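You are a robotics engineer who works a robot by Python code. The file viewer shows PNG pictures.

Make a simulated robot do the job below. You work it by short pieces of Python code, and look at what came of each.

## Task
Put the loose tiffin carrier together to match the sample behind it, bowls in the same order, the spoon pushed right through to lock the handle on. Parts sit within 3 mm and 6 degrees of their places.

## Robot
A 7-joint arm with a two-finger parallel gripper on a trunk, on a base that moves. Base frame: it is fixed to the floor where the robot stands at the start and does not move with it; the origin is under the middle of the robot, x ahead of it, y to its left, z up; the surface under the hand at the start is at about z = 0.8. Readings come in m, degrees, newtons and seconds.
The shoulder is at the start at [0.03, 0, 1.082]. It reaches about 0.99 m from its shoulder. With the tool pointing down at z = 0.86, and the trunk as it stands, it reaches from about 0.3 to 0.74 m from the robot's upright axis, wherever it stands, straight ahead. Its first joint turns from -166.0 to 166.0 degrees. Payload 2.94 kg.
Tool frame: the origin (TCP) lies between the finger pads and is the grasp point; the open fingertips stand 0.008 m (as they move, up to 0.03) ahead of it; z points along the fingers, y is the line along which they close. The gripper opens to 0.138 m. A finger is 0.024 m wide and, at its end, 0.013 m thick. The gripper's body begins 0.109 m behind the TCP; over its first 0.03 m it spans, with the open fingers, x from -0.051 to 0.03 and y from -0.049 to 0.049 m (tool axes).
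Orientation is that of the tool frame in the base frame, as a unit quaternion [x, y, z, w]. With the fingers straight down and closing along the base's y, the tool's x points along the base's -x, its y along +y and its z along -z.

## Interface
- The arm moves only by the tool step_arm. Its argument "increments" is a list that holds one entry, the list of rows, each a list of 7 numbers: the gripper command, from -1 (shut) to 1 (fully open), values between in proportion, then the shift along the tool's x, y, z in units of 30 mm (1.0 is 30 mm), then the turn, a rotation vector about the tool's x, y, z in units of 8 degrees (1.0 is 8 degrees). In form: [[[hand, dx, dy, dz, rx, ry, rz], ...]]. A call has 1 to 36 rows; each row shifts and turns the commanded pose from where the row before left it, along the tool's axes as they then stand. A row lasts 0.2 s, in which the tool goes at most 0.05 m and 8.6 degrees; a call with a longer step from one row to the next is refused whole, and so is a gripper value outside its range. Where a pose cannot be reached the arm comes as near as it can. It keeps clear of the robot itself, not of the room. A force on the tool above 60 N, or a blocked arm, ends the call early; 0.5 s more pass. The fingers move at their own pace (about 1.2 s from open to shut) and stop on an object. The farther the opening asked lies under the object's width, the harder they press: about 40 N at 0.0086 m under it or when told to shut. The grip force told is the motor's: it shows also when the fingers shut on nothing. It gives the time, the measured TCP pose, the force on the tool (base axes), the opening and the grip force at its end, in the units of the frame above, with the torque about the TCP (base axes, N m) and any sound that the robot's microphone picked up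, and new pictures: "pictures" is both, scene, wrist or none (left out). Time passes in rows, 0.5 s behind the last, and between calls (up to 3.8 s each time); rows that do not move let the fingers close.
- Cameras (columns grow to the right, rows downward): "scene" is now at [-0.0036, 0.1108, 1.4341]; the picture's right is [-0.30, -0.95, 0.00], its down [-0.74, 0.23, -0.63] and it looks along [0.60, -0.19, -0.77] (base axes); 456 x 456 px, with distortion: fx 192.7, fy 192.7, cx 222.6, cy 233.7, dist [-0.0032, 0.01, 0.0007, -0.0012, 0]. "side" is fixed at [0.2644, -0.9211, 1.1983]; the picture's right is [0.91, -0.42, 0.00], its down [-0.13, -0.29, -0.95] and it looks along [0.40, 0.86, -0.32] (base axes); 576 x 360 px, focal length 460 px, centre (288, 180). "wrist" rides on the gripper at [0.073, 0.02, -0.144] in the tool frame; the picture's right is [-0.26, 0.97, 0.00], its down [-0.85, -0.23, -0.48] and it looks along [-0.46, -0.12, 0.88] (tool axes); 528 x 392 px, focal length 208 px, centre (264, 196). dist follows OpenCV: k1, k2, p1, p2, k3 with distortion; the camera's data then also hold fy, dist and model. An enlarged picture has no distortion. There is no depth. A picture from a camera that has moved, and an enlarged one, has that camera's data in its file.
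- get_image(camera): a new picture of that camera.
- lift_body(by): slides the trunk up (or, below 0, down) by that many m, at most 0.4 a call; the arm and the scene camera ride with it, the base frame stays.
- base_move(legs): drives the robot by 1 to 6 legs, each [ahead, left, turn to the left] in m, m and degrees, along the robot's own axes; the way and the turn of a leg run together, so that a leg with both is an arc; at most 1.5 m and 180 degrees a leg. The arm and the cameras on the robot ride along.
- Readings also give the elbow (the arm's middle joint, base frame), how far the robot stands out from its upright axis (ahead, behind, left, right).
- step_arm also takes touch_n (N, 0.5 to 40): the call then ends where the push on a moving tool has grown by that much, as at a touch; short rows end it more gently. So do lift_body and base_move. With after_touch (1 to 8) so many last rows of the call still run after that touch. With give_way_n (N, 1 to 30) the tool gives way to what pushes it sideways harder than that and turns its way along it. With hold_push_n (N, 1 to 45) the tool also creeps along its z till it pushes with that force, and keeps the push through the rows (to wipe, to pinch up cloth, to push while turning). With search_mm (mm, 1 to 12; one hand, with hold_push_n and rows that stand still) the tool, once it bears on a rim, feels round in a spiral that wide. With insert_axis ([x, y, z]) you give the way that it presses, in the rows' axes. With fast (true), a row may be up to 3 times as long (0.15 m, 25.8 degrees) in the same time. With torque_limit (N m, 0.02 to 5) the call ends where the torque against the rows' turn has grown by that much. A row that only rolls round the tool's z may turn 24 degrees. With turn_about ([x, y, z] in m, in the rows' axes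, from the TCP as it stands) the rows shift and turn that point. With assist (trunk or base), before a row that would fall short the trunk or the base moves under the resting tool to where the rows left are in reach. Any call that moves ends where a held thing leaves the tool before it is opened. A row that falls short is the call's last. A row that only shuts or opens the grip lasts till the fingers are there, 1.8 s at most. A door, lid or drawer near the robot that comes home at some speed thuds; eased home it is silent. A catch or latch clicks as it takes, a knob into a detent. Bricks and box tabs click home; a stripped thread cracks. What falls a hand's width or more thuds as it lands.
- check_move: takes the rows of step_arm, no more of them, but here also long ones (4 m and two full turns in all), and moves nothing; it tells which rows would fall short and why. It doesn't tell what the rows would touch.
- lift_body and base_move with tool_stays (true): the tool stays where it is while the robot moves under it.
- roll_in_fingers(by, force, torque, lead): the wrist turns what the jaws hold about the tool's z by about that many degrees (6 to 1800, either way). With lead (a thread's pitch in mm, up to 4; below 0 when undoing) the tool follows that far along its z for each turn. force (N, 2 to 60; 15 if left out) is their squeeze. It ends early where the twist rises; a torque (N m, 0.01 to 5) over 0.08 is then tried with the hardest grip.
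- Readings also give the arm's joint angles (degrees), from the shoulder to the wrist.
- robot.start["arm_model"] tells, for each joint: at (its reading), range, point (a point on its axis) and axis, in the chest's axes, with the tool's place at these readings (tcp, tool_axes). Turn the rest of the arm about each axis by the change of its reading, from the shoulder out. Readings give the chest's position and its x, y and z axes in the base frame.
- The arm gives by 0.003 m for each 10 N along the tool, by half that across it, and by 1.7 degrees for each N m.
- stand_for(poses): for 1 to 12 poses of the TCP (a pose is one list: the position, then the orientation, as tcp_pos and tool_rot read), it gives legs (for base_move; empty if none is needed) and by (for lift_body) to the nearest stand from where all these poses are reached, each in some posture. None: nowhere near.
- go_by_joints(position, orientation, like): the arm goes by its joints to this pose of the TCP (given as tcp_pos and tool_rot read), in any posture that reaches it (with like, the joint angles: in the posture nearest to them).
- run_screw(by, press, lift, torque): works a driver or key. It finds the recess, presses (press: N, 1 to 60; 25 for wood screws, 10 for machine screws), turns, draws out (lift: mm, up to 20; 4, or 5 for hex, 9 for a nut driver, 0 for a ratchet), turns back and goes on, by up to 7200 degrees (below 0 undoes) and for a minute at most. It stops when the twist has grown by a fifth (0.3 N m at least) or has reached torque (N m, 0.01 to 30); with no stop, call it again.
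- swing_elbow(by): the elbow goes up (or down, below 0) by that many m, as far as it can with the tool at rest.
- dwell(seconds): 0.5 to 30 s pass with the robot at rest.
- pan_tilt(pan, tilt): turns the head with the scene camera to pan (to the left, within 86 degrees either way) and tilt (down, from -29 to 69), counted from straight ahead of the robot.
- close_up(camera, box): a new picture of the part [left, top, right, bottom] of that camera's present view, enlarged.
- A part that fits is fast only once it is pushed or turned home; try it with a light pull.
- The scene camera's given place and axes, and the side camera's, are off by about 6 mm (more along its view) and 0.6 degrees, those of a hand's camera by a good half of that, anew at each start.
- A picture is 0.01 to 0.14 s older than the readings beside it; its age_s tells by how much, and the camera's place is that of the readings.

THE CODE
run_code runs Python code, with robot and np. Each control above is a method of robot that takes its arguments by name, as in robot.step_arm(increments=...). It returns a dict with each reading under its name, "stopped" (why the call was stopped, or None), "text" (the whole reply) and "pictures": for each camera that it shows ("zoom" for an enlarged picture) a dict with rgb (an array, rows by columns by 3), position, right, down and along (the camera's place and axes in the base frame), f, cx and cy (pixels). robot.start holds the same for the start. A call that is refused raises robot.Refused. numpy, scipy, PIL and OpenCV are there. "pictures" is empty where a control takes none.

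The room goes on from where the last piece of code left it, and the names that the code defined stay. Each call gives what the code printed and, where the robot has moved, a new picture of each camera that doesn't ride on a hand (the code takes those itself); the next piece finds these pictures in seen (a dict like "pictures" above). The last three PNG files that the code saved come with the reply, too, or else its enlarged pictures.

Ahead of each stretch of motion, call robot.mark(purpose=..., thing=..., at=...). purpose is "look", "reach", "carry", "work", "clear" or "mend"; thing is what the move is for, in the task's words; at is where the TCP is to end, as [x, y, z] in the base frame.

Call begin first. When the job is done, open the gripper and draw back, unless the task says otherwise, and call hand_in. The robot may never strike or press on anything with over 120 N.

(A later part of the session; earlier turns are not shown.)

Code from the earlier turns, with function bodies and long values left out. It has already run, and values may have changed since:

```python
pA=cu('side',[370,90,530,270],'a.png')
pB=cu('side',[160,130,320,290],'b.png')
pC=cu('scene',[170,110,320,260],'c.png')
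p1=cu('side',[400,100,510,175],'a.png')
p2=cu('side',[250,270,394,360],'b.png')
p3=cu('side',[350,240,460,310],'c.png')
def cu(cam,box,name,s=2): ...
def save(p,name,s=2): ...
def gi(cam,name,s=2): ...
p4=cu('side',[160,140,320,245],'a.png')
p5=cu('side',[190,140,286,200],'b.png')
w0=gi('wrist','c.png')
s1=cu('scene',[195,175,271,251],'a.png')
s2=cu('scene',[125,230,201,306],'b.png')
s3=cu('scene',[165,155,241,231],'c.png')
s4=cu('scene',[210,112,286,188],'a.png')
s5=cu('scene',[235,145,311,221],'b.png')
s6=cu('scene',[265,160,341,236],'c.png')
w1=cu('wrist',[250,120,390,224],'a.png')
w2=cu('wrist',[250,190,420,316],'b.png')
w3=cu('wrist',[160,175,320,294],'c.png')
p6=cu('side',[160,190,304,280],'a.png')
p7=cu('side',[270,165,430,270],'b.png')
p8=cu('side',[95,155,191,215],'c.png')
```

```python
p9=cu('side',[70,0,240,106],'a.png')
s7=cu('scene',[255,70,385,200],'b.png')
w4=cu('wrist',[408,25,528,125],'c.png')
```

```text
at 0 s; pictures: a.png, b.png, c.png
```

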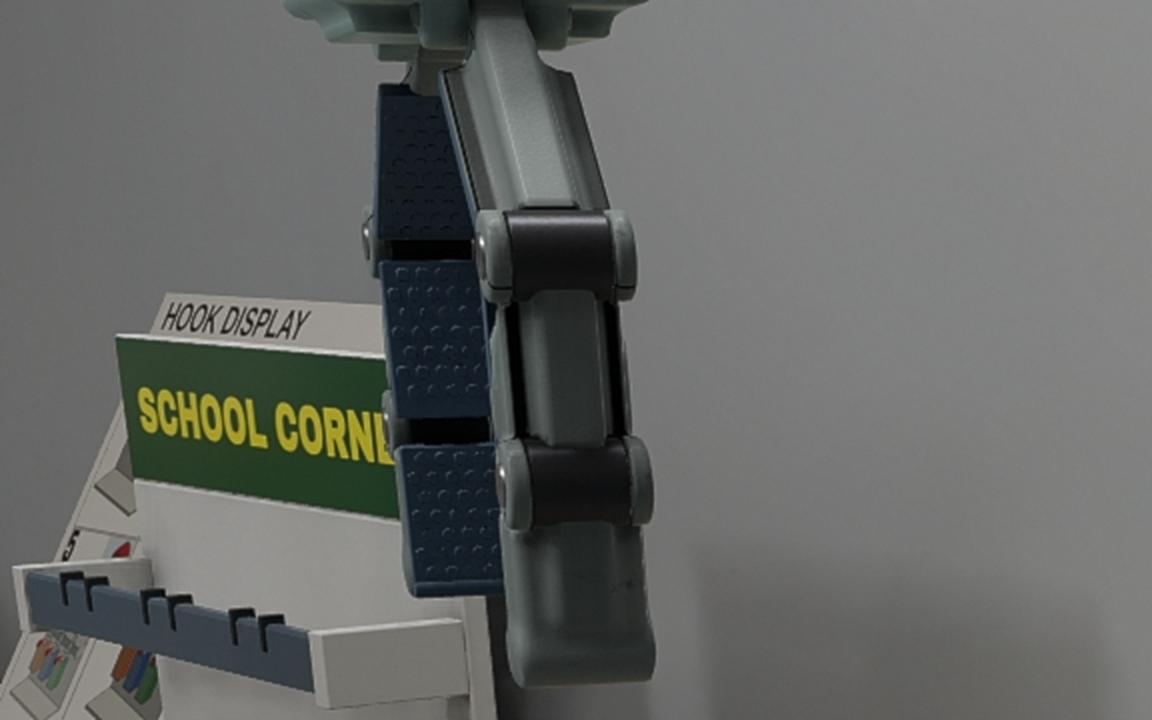

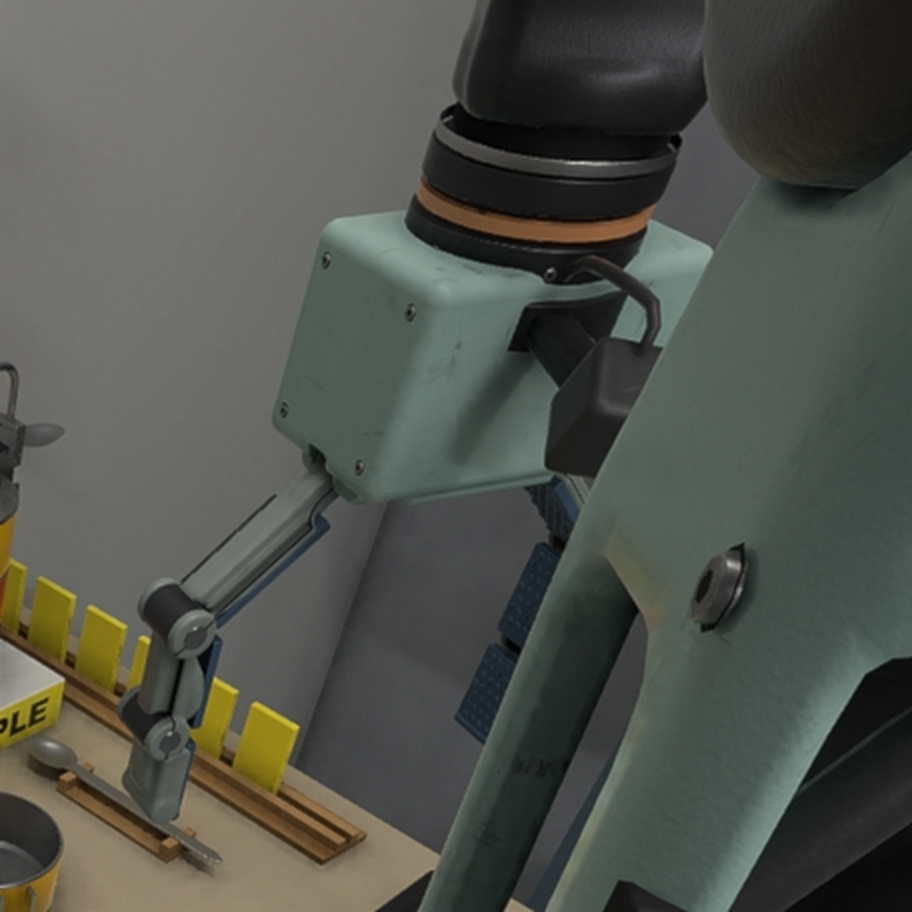

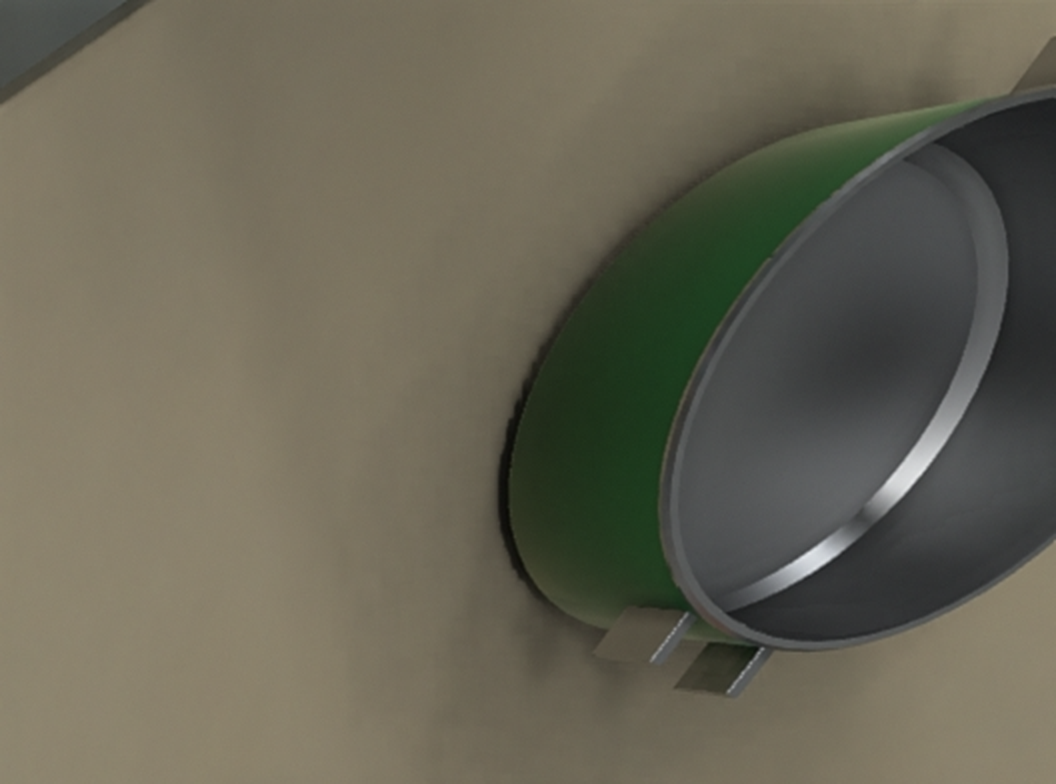

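```python
from scipy.spatial.transform import Rotation as Rot
from scipy.optimize import least_squares
import cv2
np.set_printoptions(precision=4,suppress=True,linewidth=150)
for p in (p1,p2,p3,p4,p5,p6,p7,p8,p9,pA,pB): p['cam']='side'
for p in (s1,s2,s3,s4,s5,s6,s7,pC): p['cam']='scene'
for p in (w0,w1,w2,w3,w4): p['cam']='wrist'
def cu(cam,box,name=None,s=2):
    r=robot.close_up(camera=cam,box=[int(round(b)) for b in box])
    p=r['pictures']['zoom']; p['cam']=cam
    if name: save(p,name,s)
    return p
def gi(cam,name=None,s=2):
    r=robot.get_image(camera=cam); p=r['pictures'][cam]; p['cam']=cam
    if name: save(p,name,s)
    return p
COR={'side':np.zeros(6),'scene':np.zeros(6),'wrist':np.zeros(6)}
def pose(p,C=None):
    C=C or COR
    c=C[p['cam']]
    if '_R' not in p:
        R=np.array([p['right'],p['down'],p['along']]).T
        u,_,vt=np.linalg.svd(R); p['_R']=u@vt
    R=p['_R']
    return np.array(p['position'])+R@c[:3], R@Rot.from_rotvec(c[3:]).as_matrix()
def proj(p,X,C=None):
    o,R=pose(p,C); q=(np.asarray(X,float)-o)@R
    return 2*np.stack([p['cx']+p['f']*q[...,0]/q[...,2],p['cy']+p['f']*q[...,1]/q[...,2]],-1)
def ray(p,uv,C=None):
    o,R=pose(p,C); d=R@np.array([(uv[0]/2-p['cx'])/p['f'],(uv[1]/2-p['cy'])/p['f'],1]); return o,d/np.linalg.norm(d)
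def onz(p,uv,z):
    o,d=ray(p,uv); return o+d*(z-o[2])/d[2]
def tri(obs,C=None):
    A=np.zeros((3,3));b=np.zeros(3)
    for p,uv in obs:
        o,d=ray(p,uv,C); M=np.eye(3)-np.outer(d,d); A+=M;b+=M@o
    return np.linalg.solve(A,b)
PT={
'postL':[(s1,(717,503)),(w1,(496,346)),(p6,(266,61))],
'postR':[(s1,(878,408)),(w1,(238,499)),(p6,(454,146))],
'upL':[(s1,(213,276)),(p5,(297,52))],
'upR':[(s1,(512,133)),(p5,(729,179)),(w2,(605,292))],
'knob':[(s1,(272,109)),(w2,(549,448)),(p7,(572,299))],
'sptip':[(s5,(614,573)),(w3,(401,431)),(p3,(161,586))],
'boxFL':[(s4,(368,789)),(w2,(297,516)),(p7,(768,389))],
'boxFR':[(s4,(649,660)),(p3,(1139,101))],
'boxBL':[(s4,(174,649)),(w2,(432,676))],
'bd1':[(s1,(567,703)),(w1,(538,257)),(p6,(342,421))],
'bd2':[(s1,(682,810)),(w1,(443,84)),(p6,(124,501))],
'bd3':[(w1,(91,310)),(p6,(432,692)),(s6,(93,829))],
'bd4':[(p6,(656,596)),(s1,(811,548))],
'hsock1':[(p2,(122,353)),(w3,(237,120)),(s6,(465,643))],
'rest1':[(p3,(378,548)),(s5,(566,518)),(w3,(424,488))],
'glug':[(s2,(582,243)),(w4,(655,661)),(p8,(794,342))],
'glug2':[(s2,(514,228)),(w4,(731,694)),(p8,(836,307))],
'glug3':[(s2,(389,612)),(p8,(198,315))],
'tile7':[(s5,(751,346)),(p3,(934,457))],
}
for k,o in PT.items():
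    X=tri(o); print(k,X,[np.round(proj(p,X)-uv,1) for p,uv in o])
```

```text
postL [ 0.4395 -0.158   0.9122] [array([ 4.6, 13.7]), array([ 0.1, -4.2]), array([ 18.5, -16.5])]
postR [ 0.4625 -0.225   0.9127] [array([ 5.3, 13.9]), array([ 1.3, -3.3]), array([ 19.3, -18.2])]
upL [ 0.5222 -0.0196  0.9703] [array([ 4.2, 19.4]), array([ 20.5, -27.7])]
upR [ 0.5605 -0.1315  0.9713] [array([ 6.5, 15.9]), array([ 29.6, -31.4]), array([ 4.4, -6.3])]
knob [ 0.7949 -0.1195  0.8174] [array([ 9.1, 16.2]), array([ 7.8, -0.3]), array([ 15.2, -15.5])]
sptip [ 0.628  -0.426   0.8156] [array([ 6.7, 13.4]), array([ 3.7, -2.4]), array([ 30.4, -34.9])]
boxFL [ 0.7833 -0.2417  0.8376] [array([ 8.3, 15.8]), array([ 6.4, -3.1]), array([ 18.5, -21.2])]
boxFR [ 0.8396 -0.3992  0.837 ] [array([ 1.2, 16.1]), array([ 23. , -35.6])]
boxBL [ 0.9364 -0.1996  0.828 ] [array([1.6, 6.5]), array([2.1, 6.2])]
bd1 [ 0.4595 -0.1246  0.8042] [array([4., 9.]), array([ 0.2, -6.8]), array([ 18.4, -13.3])]
bd2 [ 0.4029 -0.1443  0.8045] [array([ 4.4, 11.4]), array([-1. , -4.2]), array([ 19. , -14.2])]
bd3 [ 0.4418 -0.2579  0.805 ] [array([ 0.7, -1.6]), array([ 16.7, -14.1]), array([ 4.9, 10.2])]
bd4 [ 0.4989 -0.2372  0.8048] [array([ 17.3, -18. ]), array([ 4.6, 13.7])]
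hsock1 [ 0.4678 -0.4226  0.8276] [array([ 26.1, -16.4]), array([10.4, -8.4]), array([13.7,  3.9])]
rest1 [ 0.6657 -0.4277  0.813 ] [array([ 29.7, -35.5]), array([12.3, 18.5]), array([9.2, 3. ])]
glug [0.4363 0.1618 0.8391] [array([2.6, 9.6]), array([ -1.7, -10.8]), array([ 23.2, -16.5])]
glug2 [0.4486 0.1811 0.839 ] [array([2.5, 8.9]), array([ -1.3, -13.1]), array([ 24.4, -16.7])]
glug3 [0.3278 0.2303 0.8388] [array([ 5.3, 15.1]), array([ 17.8, -13.4])]
tile7 [ 0.6904 -0.5091  0.8671] [array([ 1.5, 15.5]), array([ 27.3, -39.5])]
at 0 s; pictures: none, as the robot has not moved
```

```python
w5=cu('wrist',[335,135,505,261],'a.png')
w6=cu('wrist',[50,185,220,311],'b.png')
s8=cu('scene',[240,135,316,211],'c.png')
```

```text
at 0 s; pictures: a.png, b.png, c.png
```

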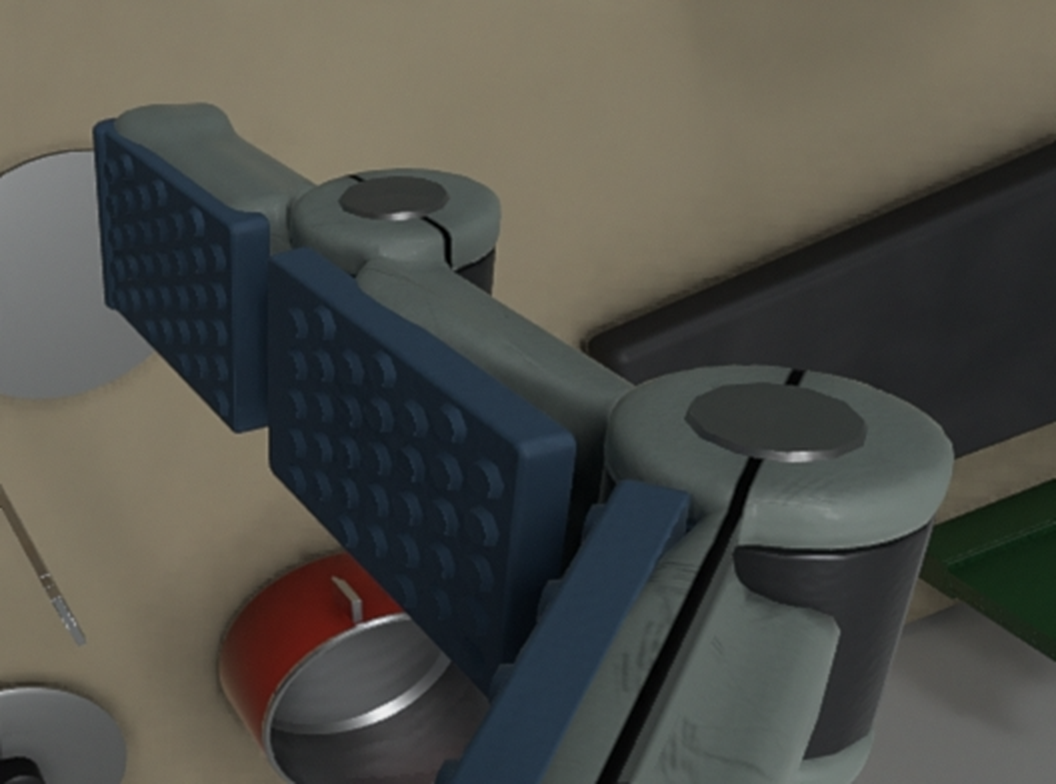

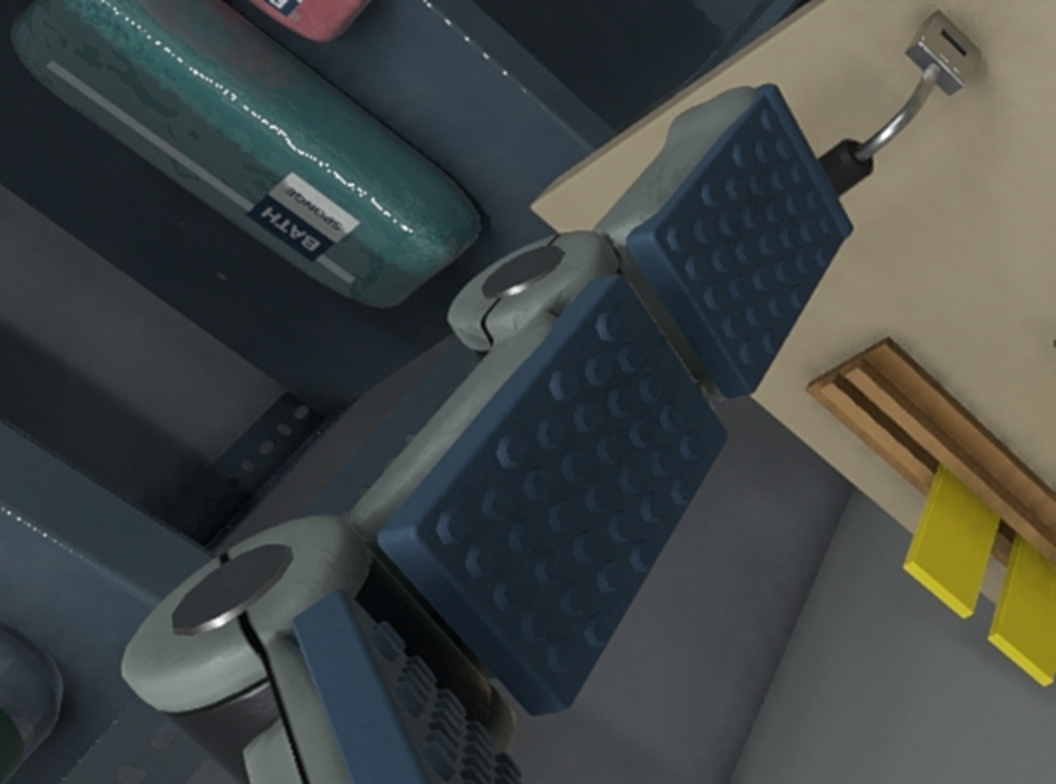

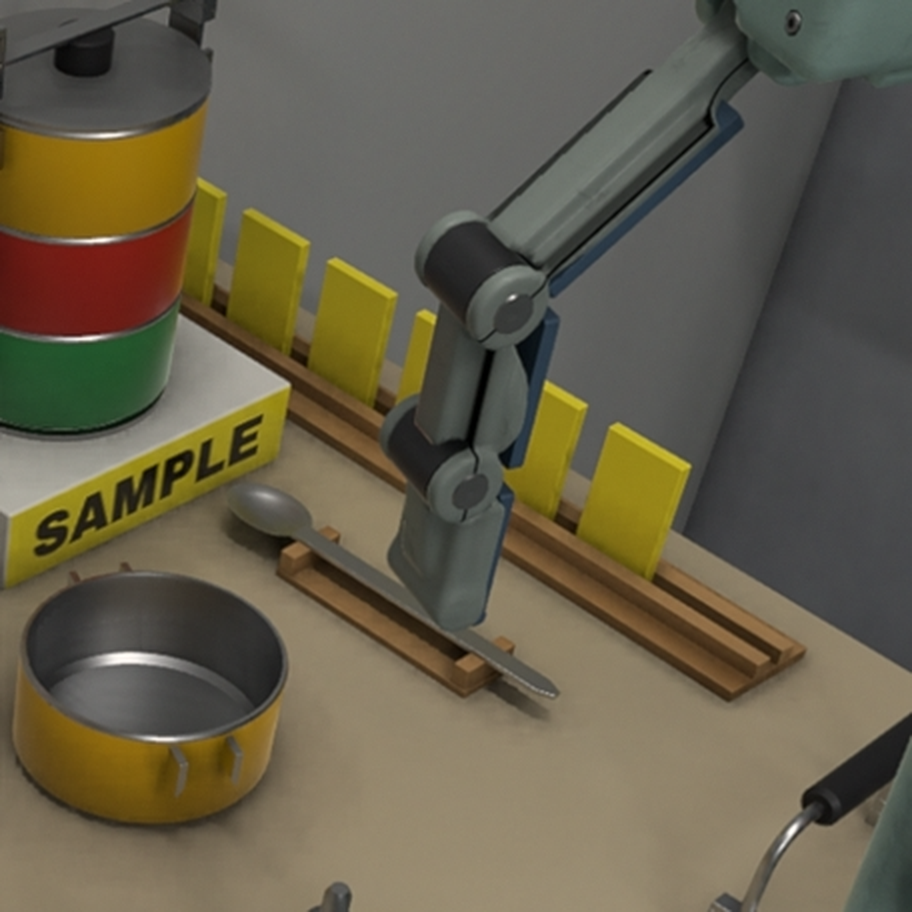

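```python
T0=np.array([0.3656,-0.2326,1.1174]); R0=Rot.from_quat([0,1,0,0]).as_matrix()
# hand points: name -> list of (pic, uv, sign_y, T, R)
HP={'pinD':[(w5,(393,195),1,T0,R0),(w6,(522,270),-1,T0,R0),(s8,(470,492),1,T0,R0),(p9,(499,478),-1,T0,R0)],
    'pinP':[(w5,(776,418),1,T0,R0),(w6,(232,587),-1,T0,R0),(s8,(513,314),1,T0,R0),(p9,(479,252),-1,T0,R0),(p9,(365,240),1,T0,R0)],
    'tipA':[(w5,(94,125),1,T0,R0),(w6,(776,85),-1,T0,R0),(p9,(412,594),1,T0,R0),(s8,(485,620),1,T0,R0)],
    'tipB':[(w5,(105,304),1,T0,R0),(w6,(854,231),-1,T0,R0),(s6,(655,150),-1,T0,R0)]}
HP0={'pinD':[0.013,0.08,-0.025],'pinP':[0.013,0.08,-0.06],'tipA':[0.012,0.069,0.008],'tipB':[-0.012,0.069,0.008]}
def BA(verbose=True):
    names=list(PT); hn=list(HP)
    x0=np.concatenate([COR['side'],COR['scene'],COR['wrist']]+[tri(PT[k]) for k in names]+[HP0[k] for k in hn])
    def un(x):
        C={'side':x[:6],'scene':x[6:12],'wrist':x[12:18]}
        P=dict(zip(names+hn,x[18:].reshape(-1,3))); return C,P
    def res(x):
        C,P=un(x); r=[]
        for c,s in (('side',1),('scene',1),('wrist',.55)):
            r+=list(C[c][:3]/(s*np.array([.004,.004,.007])))+list(C[c][3:]/(s*np.radians(.45)))
        for k in names:
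            for p,uv in PT[k]: r+=list((proj(p,P[k],C)-uv)/1.5)
        for k in hn:
            for p,uv,s,T,R in HP[k]: r+=list((proj(p,T+R@(P[k]*[1,s,1]),C)-uv)/(2.5 if 'pin' in k else 4))
        for a,b in (('bd1','bd2'),('bd1','bd3'),('bd1','bd4'),('boxFL','boxFR'),('boxFL','boxBL'),('upL','upR'),('postL','postR'),('glug','glug3')):
            r.append((P[a][2]-P[b][2])/0.0003)
        r.append((P['tipA'][0]+P['tipB'][0])/0.0005); r+=list((P['tipA'][1:]-P['tipB'][1:])/0.0003)
        r.append((P['tipA'][1]-0.0695)/0.0007); r.append((P['tipA'][2]-0.0075)/0.001)
        return np.array(r)
    s=least_squares(res,x0,x_scale=0.001,loss='soft_l1'); C,P=un(s.x)
    for c in C: COR[c]=C[c].copy(); print(c,C[c][:3]*1000,np.degrees(C[c][3:]))
    if verbose:
        for k in names: print(k,P[k],[np.round(proj(p,P[k])-uv,1).tolist() for p,uv in PT[k]])
        for k in hn: print(k,P[k],[np.round(proj(p,T+R@(P[k]*[1,s,1]))-uv,1).tolist() for p,uv,s,T,R in HP[k]])
    return P
P=BA()
```

```text
side [ 0.8974  1.3469 -1.2172] [ 0.3546  0.2588 -0.0569]
scene [-4.5463 -0.7645  7.7927] [-0.2927  0.4088  0.3436]
wrist [ 1.3588 -1.7946  3.4651] [-0.0538  0.1507 -0.1122]
postL [ 0.4402 -0.1565  0.9115] [[0.1, 1.1], [0.0, 0.9], [-0.2, -0.0]]
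postR [ 0.4632 -0.2233  0.9114] [[0.0, 0.9], [-0.1, 0.8], [-0.2, -0.2]]
upL [ 0.5235 -0.0204  0.9702] [[0.4, 2.7], [0.5, -1.0]]
upR [ 0.5608 -0.1309  0.9703] [[0.8, 1.6], [0.5, -0.2], [0.7, -0.2]]
knob [ 0.7952 -0.1203  0.8173] [[0.7, 0.4], [1.1, 5.7], [-0.4, 0.8]]
sptip [ 0.6286 -0.4253  0.8125] [[-0.8, 0.9], [-1.9, -2.2], [0.5, -0.6]]
boxFL [ 0.7837 -0.2418  0.8359] [[-0.1, 1.7], [-0.4, -0.0], [0.4, -0.9]]
boxFR [ 0.8387 -0.4022  0.8359] [[-0.0, -0.9], [-0.2, 0.2]]
boxBL [ 0.9147 -0.1969  0.8359] [[-0.6, -0.9], [-0.7, -1.1]]
bd1 [ 0.4605 -0.1234  0.8041] [[-1.6, -3.0], [-0.4, -1.6], [0.1, 1.0]]
bd2 [ 0.404  -0.1427  0.8041] [[-0.5, 0.3], [-0.5, -0.5], [0.5, -0.0]]
bd3 [ 0.4429 -0.256   0.804 ] [[-0.4, 1.4], [-2.8, 0.5], [-1.2, -2.6]]
bd4 [ 0.5    -0.2366  0.804 ] [[-0.1, -0.5], [0.4, -0.3]]
hsock1 [ 0.4687 -0.419   0.8248] [[0.2, 0.2], [12.3, -9.6], [2.2, -7.3]]
rest1 [ 0.6664 -0.4271  0.8099] [[0.0, -0.0], [4.5, 5.8], [3.3, 3.2]]
glug [0.437  0.1598 0.8415] [[-0.5, -1.7], [-0.0, 0.7], [-1.8, 0.6]]
glug2 [0.4494 0.1787 0.8416] [[-0.6, -2.8], [-0.2, -0.7], [-0.2, 0.4]]
glug3 [0.3307 0.2288 0.8416] [[0.5, 3.2], [1.0, -0.6]]
tile7 [ 0.69   -0.5108  0.8649] [[-0.1, -0.3], [-0.1, 0.1]]
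pinD [ 0.0135  0.083  -0.0298] [[0.5, 0.1], [0.3, 0.4], [0.8, -1.1], [-1.0, 2.5]]
pinP [ 0.0133  0.0841 -0.0698] [[-0.4, -0.3], [-0.4, 0.5], [-0.1, -0.4], [-0.5, 0.6], [0.8, 0.1]]
tipA [0.012  0.0696 0.0071] [[-0.8, -0.9], [-0.2, -1.4], [3.9, -2.4], [-1.7, -0.4]]
tipB [-0.012   0.0696  0.007 ] [[1.4, -0.2], [0.6, -1.5], [-2.8, -0.8]]
at 0 s; pictures: none, as the robot has not moved
```

```python
del PT['hsock1'],PT['rest1']
PT['knob']=[PT['knob'][0],PT['knob'][2]]
P=BA(False)
TH=np.linspace(0,2*np.pi,721)
def circ(c,r,th=TH): return np.stack([c[0]+r*np.cos(th),c[1]+r*np.sin(th),c[2]+0*th],-1)
def d2curve(uv,Q):
    uv=np.array(uv,float); i=np.argmin(((Q[:-1]-uv)**2).sum(1)); t=Q[i+1]-Q[i]; t/=np.linalg.norm(t); d=uv-Q[i]; return d[0]*t[1]-d[1]*t[0]
def fitcirc(obs,x0,z=None):
    def res(x):
        r=[]
        for p,uvs in obs:
            Q=proj(p,circ(x[:3],x[3])); r+=[d2curve(uv,Q) for uv in uvs]
        if z is not None: r.append((x[2]-z)*1e4)
        return r
    s=least_squares(res,x0,x_scale=.001,diff_step=1e-4); print(s.x,np.round(s.fun,1)); return s.x
G=fitcirc([(s2,[(262,442),(484,249),(638,382),(340,302),(590,281)]),(p8,[(239,322),(590,214),(788,277),(400,234)]),(w4,[(810,651),(1000,585),(1050,87)])],[.39,.204,.845,.052])
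Y=fitcirc([(s1,[(558,170),(682,91),(827,186),(780,118),(600,114)]),(p7,[(254,452),(440,372),(655,465),(320,392),(580,398)]),(w3,[(684,470),(954,466),(820,571),(720,537),(915,538)])],[.65,-.25,.845,.052])
Rd=fitcirc([(s3,[(166,432),(310,340),(434,420),(220,362),(400,368)]),(p7,[(104,106),(250,57),(402,106)]),(w2,[(790,395),(890,463),(820,442)])],[.75,.02,.845,.052])
Ld=fitcirc([(s1,[(151,145),(275,64),(395,143),(200,80),(350,82)]),(p7,[(406,340),(737,352),(480,286),(660,292)]),(w2,[(429,436),(655,414),(530,509),(620,478)])],[.795,-.12,.803,.052])
Fd=fitcirc([(s1,[(362,474),(506,575),(365,684),(290,488),(470,647)]),(p6,[(396,318),(610,228),(798,302),(590,395)]),(w1,[(551,470),(690,597),(735,296),(620,336)])],[.542,-.076,.80,.052])
print('table?',tri([(s1,(682,821)),(p6,(125,526))]),tri([(s4,(364,864)),(p7,(763,510))]))
```

```text
side [ 0.6708  1.2828 -2.2635] [ 0.342   0.3044 -0.0877]
scene [-3.1961 -0.5058  7.5221] [-0.2707  0.2805  0.3402]
wrist [ 1.3551 -1.8135  3.5404] [-0.0689  0.1465 -0.1032]
[0.3909 0.2043 0.845  0.0533] [ 1.   2.4 -0.2  3.8  1.3 -2.9 -0.5 -0.8 -0.9 -1.3 -3.2  2.5]
[ 0.6697 -0.2574  0.8437  0.0534] [-1.1 -1.  -0.2  0.   3.4  0.  -2.7 -1.3  1.  -0.8 -0.9  0.9  0.1  3.2 -0.1]
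[0.7565 0.031  0.8443 0.0533] [ 1.2 -0.5 -0.6 -0.4  4.3  0.2 -2.4 -0.6 -2.5 -1.8  1.6]
[ 0.7966 -0.1197  0.8025  0.0535] [ 0.3  1.   0.4  1.2  2.6 -0.1 -1.2 -0.6 -3.3 -1.3  0.7  0.8 -0.2]
[ 0.5422 -0.0761  0.7993  0.0525] [ 0.3  0.4  1.5 -0.5  3.2  0.4 -0.8  0.3 -1.1  0.9 -0.3 -0.1 -4.5]
table? [ 0.4039 -0.1433  0.7977] [ 0.7851 -0.2425  0.797 ]
at 0 s; pictures: none, as the robot has not moved
```

```python
def onplane(p,uv,X0,n):
    o,d=ray(p,uv); return o+d*((np.array(X0)-o)@n)/(d@n)
print(P['upL'],P['upR'])
a=P['upL']-P['upR']; a[2]=0; print(np.linalg.norm(a)); a/=np.linalg.norm(a); b=np.array([a[1],-a[0],0]); Fc=(P['upL']+P['upR'])/2
print(Fc,np.degrees(np.arctan2(a[1],a[0])),a,b)
def loc(X,c=Fc,a=a,b=b): d=X-c; return np.round(np.array([d@a,d@b,X[2]])*1000,1)
X0=P['upR']-a*0.0015
for uv in [(692,232),(780,212),(692,293),(781,275),(707,260),(767,248),(707,286),(768,274),(712,186),(757,177)]: print(uv,loc(onplane(p5,uv,X0,a)))
for uv in [(718,387),(771,371),(718,396)]: print('base',uv,loc(onplane(p6,uv,X0,a)))
X1=onplane(p5,(692,232),X0,a); print('thick',loc(onplane(p5,(681,226),X1,b)))
X0=P['upL']-a*0.0015
for uv in [(257,98),(343,80),(272,122),(331,110),(272,147),(332,136)]: print('L',uv,loc(onplane(p5,uv,X0,a)))
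print('feet',loc(onz(s1,(249,665),.799)),loc(onz(s1,(494,529),.799)),loc(onz(w1,(537,523),.799)))
# handle
print('handle')
hb=onz(p2,(159,506),.797); print(hb,onz(p2,(251,452),.797),onz(p2,(124,488),.797))
print('s6',onz(s6,(443,687),.797),onz(s6,(392,654),.797),'w3',onz(w3,(272,76),.797),onz(w3,(316,120),.797))
print('rod foot',tri([(p2,(187,330)),(s6,(447,612)),(w3,(267,139))]))
print('grip end',tri([(p2,(283,186)),(s6,(519,508)),(w3,(189,229))]))
print('spoon bowl',tri([(p3,(729,204)),(s5,(331,389)),(w3,(632,654))]),P['sptip'])
print('sample',tri([(p1,(122,365)),(s4,(303,352))]),tri([(p1,(1070,527)),(s4,(649,235))]),tri([(p1,(211,281)),(s4,(339,293))]),tri([(p1,(785,379)),(s4,(556,213))]))
```

```text
[ 0.5239 -0.0203  0.97  ] [ 0.5612 -0.1309  0.9701]
0.11674858013498515
[ 0.5425 -0.0756  0.9701] 108.65654046915583 [-0.3199  0.9475  0.    ] [0.9475 0.3199 0.    ]
(692, 232) [-59.9  -9.  963.4]
(780, 212) [-59.9   9.  963.3]
(692, 293) [-59.9  -9.4 953.5]
(781, 275) [-59.9   8.9 952.8]
(707, 260) [-59.9  -6.2 958.3]
(767, 248) [-59.9   6.1 957.9]
(707, 286) [-59.9  -6.3 954. ]
(768, 274) [-59.9   6.2 953.5]
(712, 186) [-59.9  -4.8 970.1]
(757, 177) [-59.9   4.4 969.9]
base (718, 387) [-59.9  -8.8 799.5]
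base (771, 371) [-59.9   8.5 798.2]
base (718, 396) [-59.9  -8.9 797. ]
thick [-57.2  -9.  963.9]
L (257, 98) [ 56.9  -9.8 963.7]
L (343, 80) [ 56.9   8.2 963.7]
L (272, 122) [ 56.9  -7.  958.9]
L (331, 110) [ 56.9   5.4 958.9]
L (272, 147) [ 56.9  -7.3 954.5]
L (332, 136) [ 56.9   5.3 954.2]
feet [ 58.2 -10.2 799. ] [-53.9 -10.7 799. ] [-58.9  -9.6 799. ]
handle
[ 0.4725 -0.4264  0.797 ] [ 0.4932 -0.4193  0.797 ] [ 0.4689 -0.4193  0.797 ]
s6 [ 0.4695 -0.4185  0.797 ] [ 0.4908 -0.4097  0.797 ] w3 [ 0.4689 -0.4183  0.797 ] [ 0.4905 -0.4096  0.797 ]
rod foot [ 0.4817 -0.4179  0.8247]
grip end [ 0.4902 -0.4391  0.8631]
spoon bowl [ 0.7834 -0.369   0.8126] [ 0.6294 -0.4252  0.8119]
sample [ 0.8528 -0.2279  0.9957] [ 0.9119 -0.4071  0.9959] [ 0.8591 -0.2442  1.0147] [ 0.8982 -0.3547  1.0146]
at 0 s; pictures: none, as the robot has not moved
```

```python
def Rpsi(psi):
    c,s=np.cos(np.radians(psi)),np.sin(np.radians(psi))
    return np.array([[c,s,0],[s,-c,0],[0,0,-1.]]).T
def Q(psi): return list(Rot.from_matrix(Rpsi(psi)).as_quat())
print('edge',[ (onz(w0,uv,.797), onz(w0,uv,.797)@b) for uv in [(272,437),(890,5),(560,225)]])
print('leg foot',onz(w0,(430,285),0),'shelf foot',onz(w0,(360,345),0),onz(w0,(30,0),0))
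print('wheel',onz(w0,(550,88),0.05),onz(w0,(730,30),0.05))
sd=gi('side','a.png'); sc=gi('scene','b.png')
print('ylug',onz(s1,(724,283),.8412),onz(s1,(778,273),.8412),onz(s1,(613,93),.8412),onz(s1,(664,85),.8412))
print('ylug',onz(w3,(759,347),.8412),onz(w3,(821,338),.8412),onz(w3,(816,584),.8412),onz(w3,(870,574),.8412))
print('rlug',onz(s3,(315,534),.8412),onz(s3,(373,519),.8412),onz(s3,(233,347),.8412),onz(s3,(287,335),.8412))
poses=[[.391,.204,.85]+Q(147),[.7565,.031,.85]+Q(185),[.7565,.031,.95]+Q(185),[.67,-.257,.85]+Q(164),[.7966,-.12,.835]+Q(150),[.5,-.47,.88]+Q(112),[.783,-.369,.835]+Q(200),[.783,-.369,.95]+Q(200),[.5425,-.0756,1.04]+Q(108.7),[.5425,-.0756,.85]+Q(108.7),[.62,-.31,.98]+Q(108.7)]
r=robot.stand_for(poses=[[float(v) for v in p] for p in poses]); print(r['text'])
```

```text
edge [(array([ 0.5118, -0.6245,  0.797 ]), np.float64(0.28516892328369936)), (array([0.2572, 0.1124, 0.797 ]), np.float64(0.2796663778611232)), (array([ 0.3534, -0.193 ,  0.797 ]), np.float64(0.27306462182056296))]
leg foot [ 0.5206 -0.5779  0.    ] shelf foot [ 0.6437 -0.8686  0.    ] [-0.3217 -1.2184  0.    ]
wheel [ 0.1493 -0.1178  0.05  ] [0.1509 0.2976 0.05  ]
ylug [ 0.6073 -0.2436  0.8412] [ 0.6062 -0.2658  0.8412] [ 0.7316 -0.2489  0.8412] [ 0.7301 -0.2713  0.8412]
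ylug [ 0.605  -0.2664  0.8412] [ 0.607  -0.2429  0.8412] [ 0.7314 -0.2723  0.8412] [ 0.7316 -0.2492  0.8412]
rlug [0.6922 0.039  0.8412] [0.6939 0.0159 0.8412] [0.8174 0.0466 0.8412] [0.8185 0.0236 0.8412]
legs: [[0.225, -0.225, 0.0], [0.0, 0.0, 15.0]]
by: 0.0
at 0 s; pictures: scene, side, a.png, b.png
```

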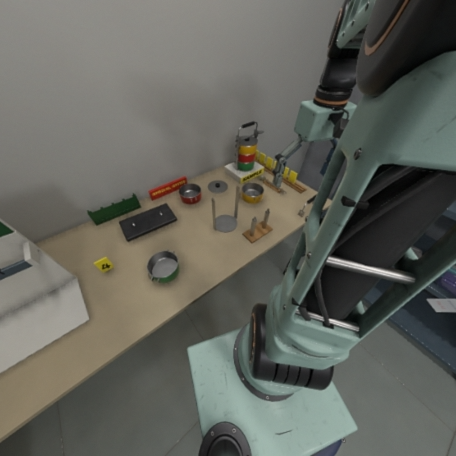

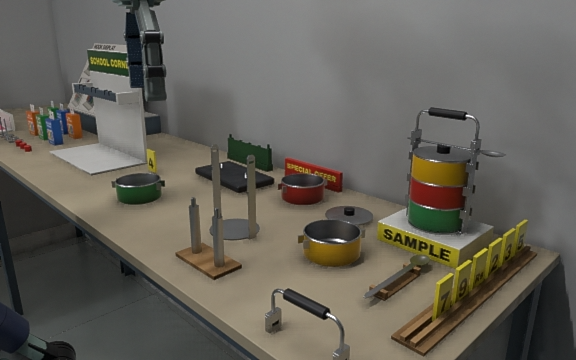

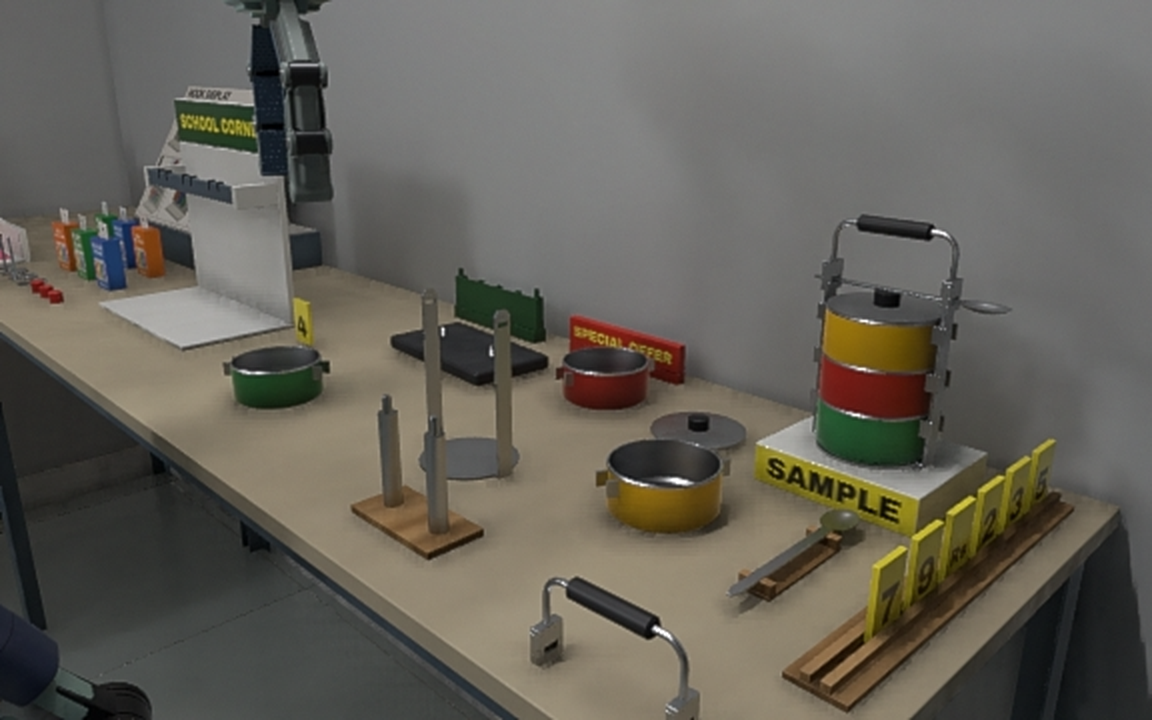

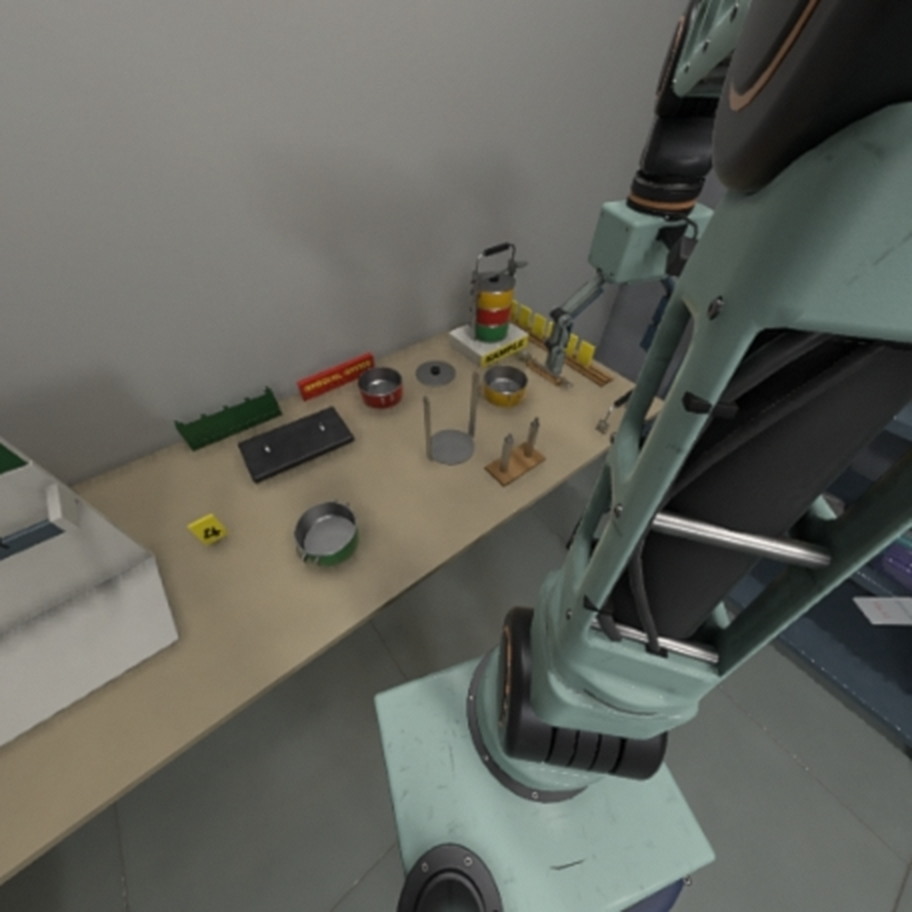

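```python
robot.mark(purpose='reach',thing='the loose tiffin carrier parts',at=[0.545,-0.32,1.117])
r=robot.base_move(legs=[[0.122,-0.184,12]])
print(r['text']); last=r
w10=gi('wrist','a.png')
```

```text
t: 2.4
tcp_pos: [0.544, -0.316, 1.1169]
tool_rot: [-0.107, 0.994, 0.0, -0.001]
contact_force: [0.3, 0.1, -0.3]
moment: [-0.03, 0.02, 0.01]
gripper_width: 0.1379
gripper_force: 0.0
joint angles: [25.7, 4.1, -9.6, 99.7, 0.7, 76.3, -35.4]
elbow: [0.2247, -0.1796, 1.4373]
trunk travel left (down, up): [-0.303, 0.151]
robot x, y, heading: [0.1388, -0.1672, 12.4]
stands out: [0.416, 0.283, 0.283, 0.325]
chest position: [0.1382, -0.1666, 1.0826]
chest axes: [[0.9768, 0.2141, -0.0001], [-0.2141, 0.9768, 0.0001], [0.0001, -0.0001, 1.0]]
head pan, tilt: [-17.6, 50.7]
at 2 s; pictures: scene, side, a.png
```

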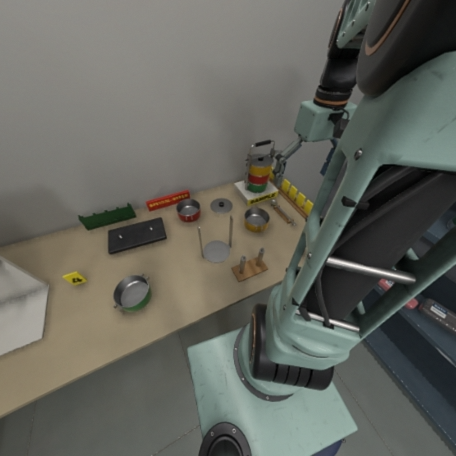

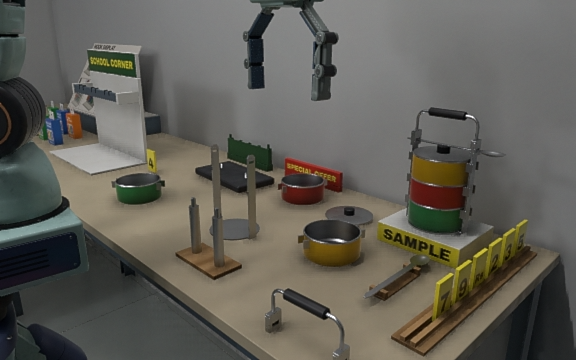

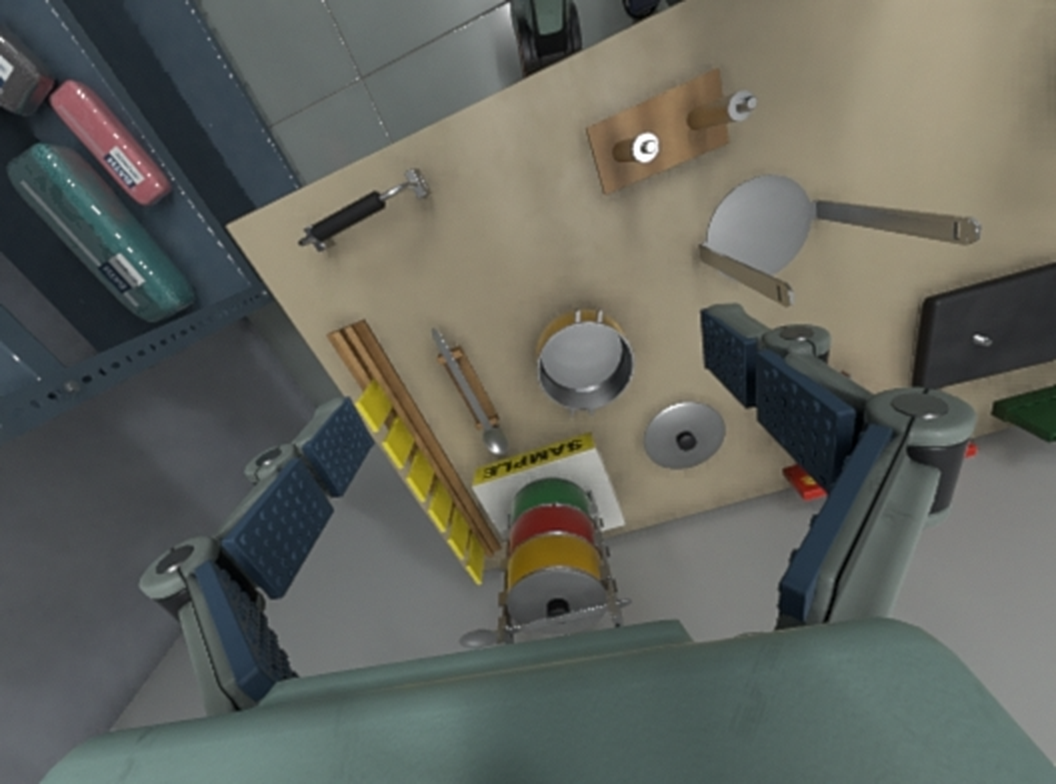

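```python
w11=cu('wrist',[135,65,235,139],'a.png')
w12=cu('wrist',[200,145,330,241],'b.png')
w13=cu('wrist',[285,20,500,179],'c.png')
for k in ['postL','postR','upL','upR','bd1','bd2','bd3','bd4']: print(k,proj(w13,P[k]))
for k in ['sptip','boxFL']: print(k,proj(w12,P[k]))
print(w13['position'],w11['position'])
```

```text
postL [435.4614 170.6892]
postR [190.6452 277.3498]
upL [987.2508 489.1979]
upR [535.0799 645.1828]
bd1 [381.1902 264.1379]
bd2 [355.2298  83.8061]
bd3 [ 36.075  229.1474]
bd4 [ 81.9798 392.4853]
sptip [134.945 177.943]
boxFL [789.5752 653.6305]
[ 0.4685 -0.3124  1.2619] [ 0.4685 -0.3124  1.2619]
at 2 s; pictures: a.png, b.png, c.png
```

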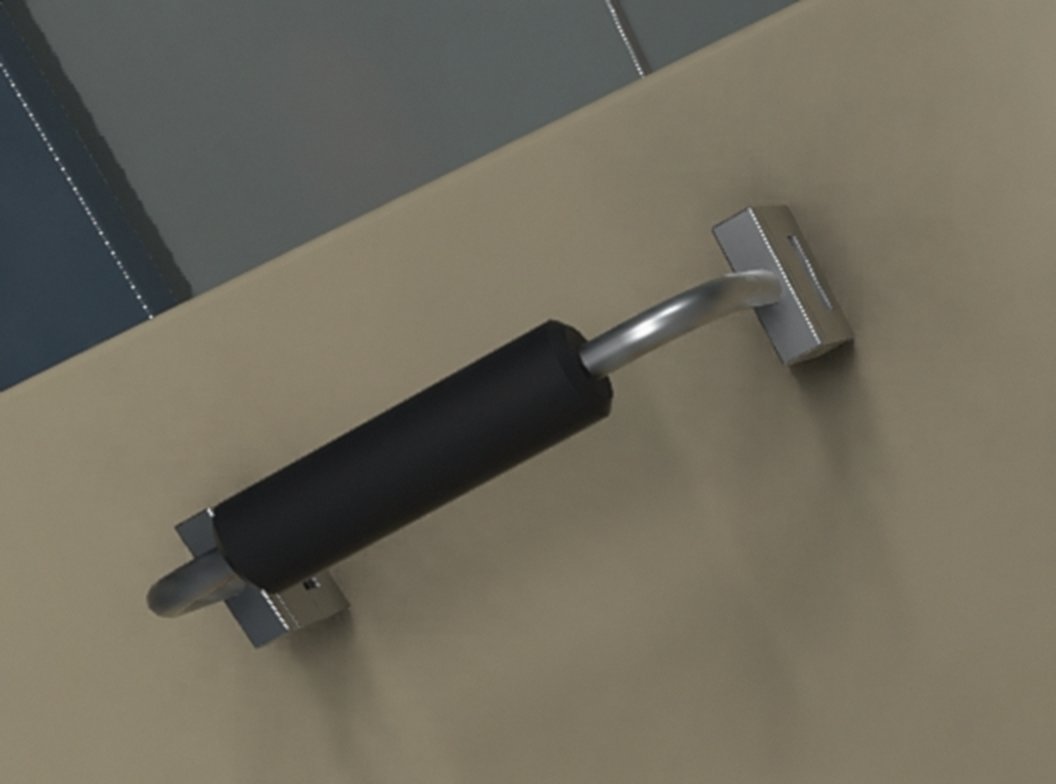

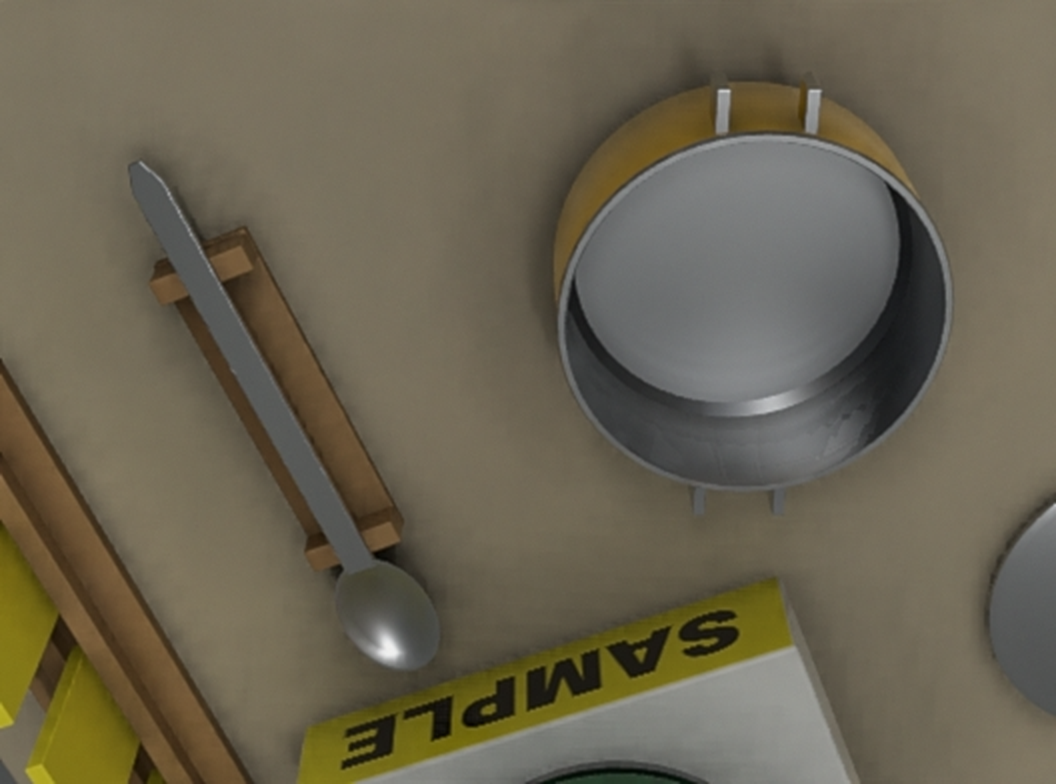

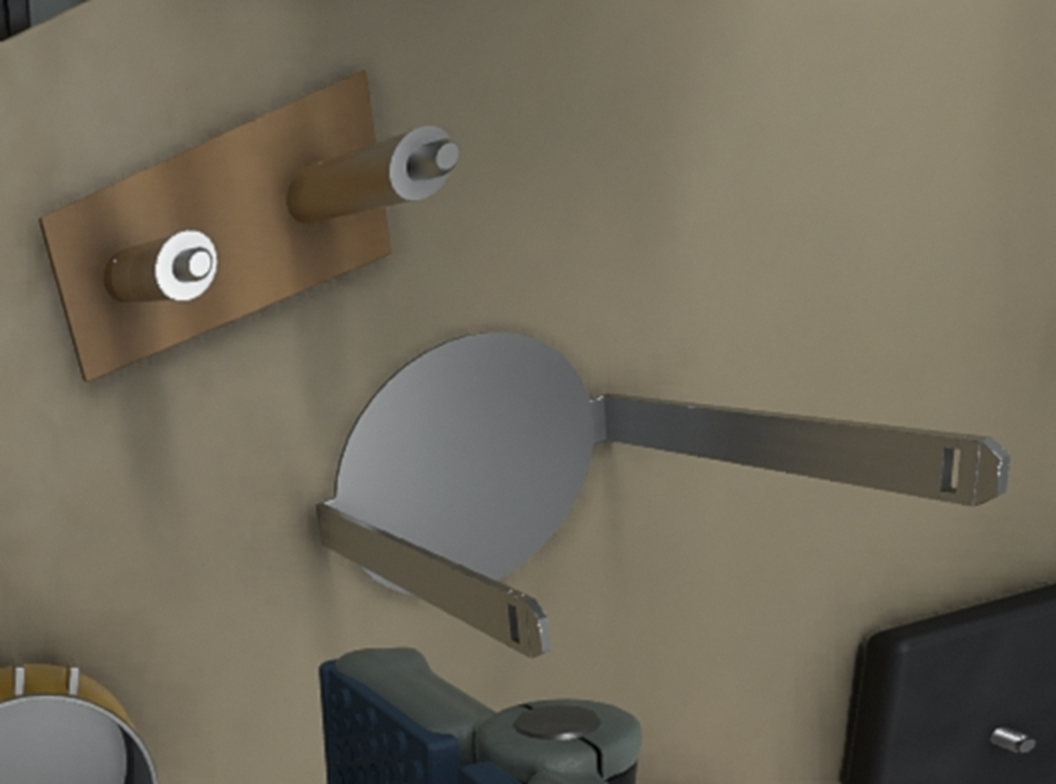

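```python
p10=cu('side',[205,0,375,106],'a.png')
s10=cu('scene',[190,200,275,285],'b.png')
s11=cu('scene',[95,255,171,331],'c.png')
for k in ['postL','postR','upL','upR','bd1','bd2','bd3','bd4','knob']: print(k,proj(s10,P[k]))
for k in ['glug','glug2','glug3']: print(k,proj(s11,P[k]))
T1=np.array(last['tcp_pos']); R1=Rot.from_quat(last['tool_rot']).as_matrix()
for k in HP:
    for s in (1,-1): print(k,s,proj(p10,T1+R1@(P[k]*[1,s,1])))
```

```text
postL [574.2057 592.9007]
postR [778.2751 510.9698]
upL [ 87.1296 284.5969]
upR [443.3597 167.5091]
bd1 [441.3771 721.7664]
bd2 [522.4696 870.2942]
bd3 [835.3043 733.5641]
bd4 [741.9191 596.4762]
knob [336.8962  31.2628]
glug [636.3396 245.5339]
glug2 [573.7866 211.5081]
glug3 [290.8561 660.9467]
pinD 1 [263.3332 430.3857]
pinD -1 [741.0554 482.9255]
pinP 1 [256.7945 245.3434]
pinP -1 [750.2526 258.6556]
tipA 1 [304.6889 600.912 ]
tipA -1 [697.8358 672.9141]
tipB 1 [391.5308 593.4514]
tipB -1 [790.6313 662.5849]
at 2 s; pictures: a.png, b.png, c.png
```

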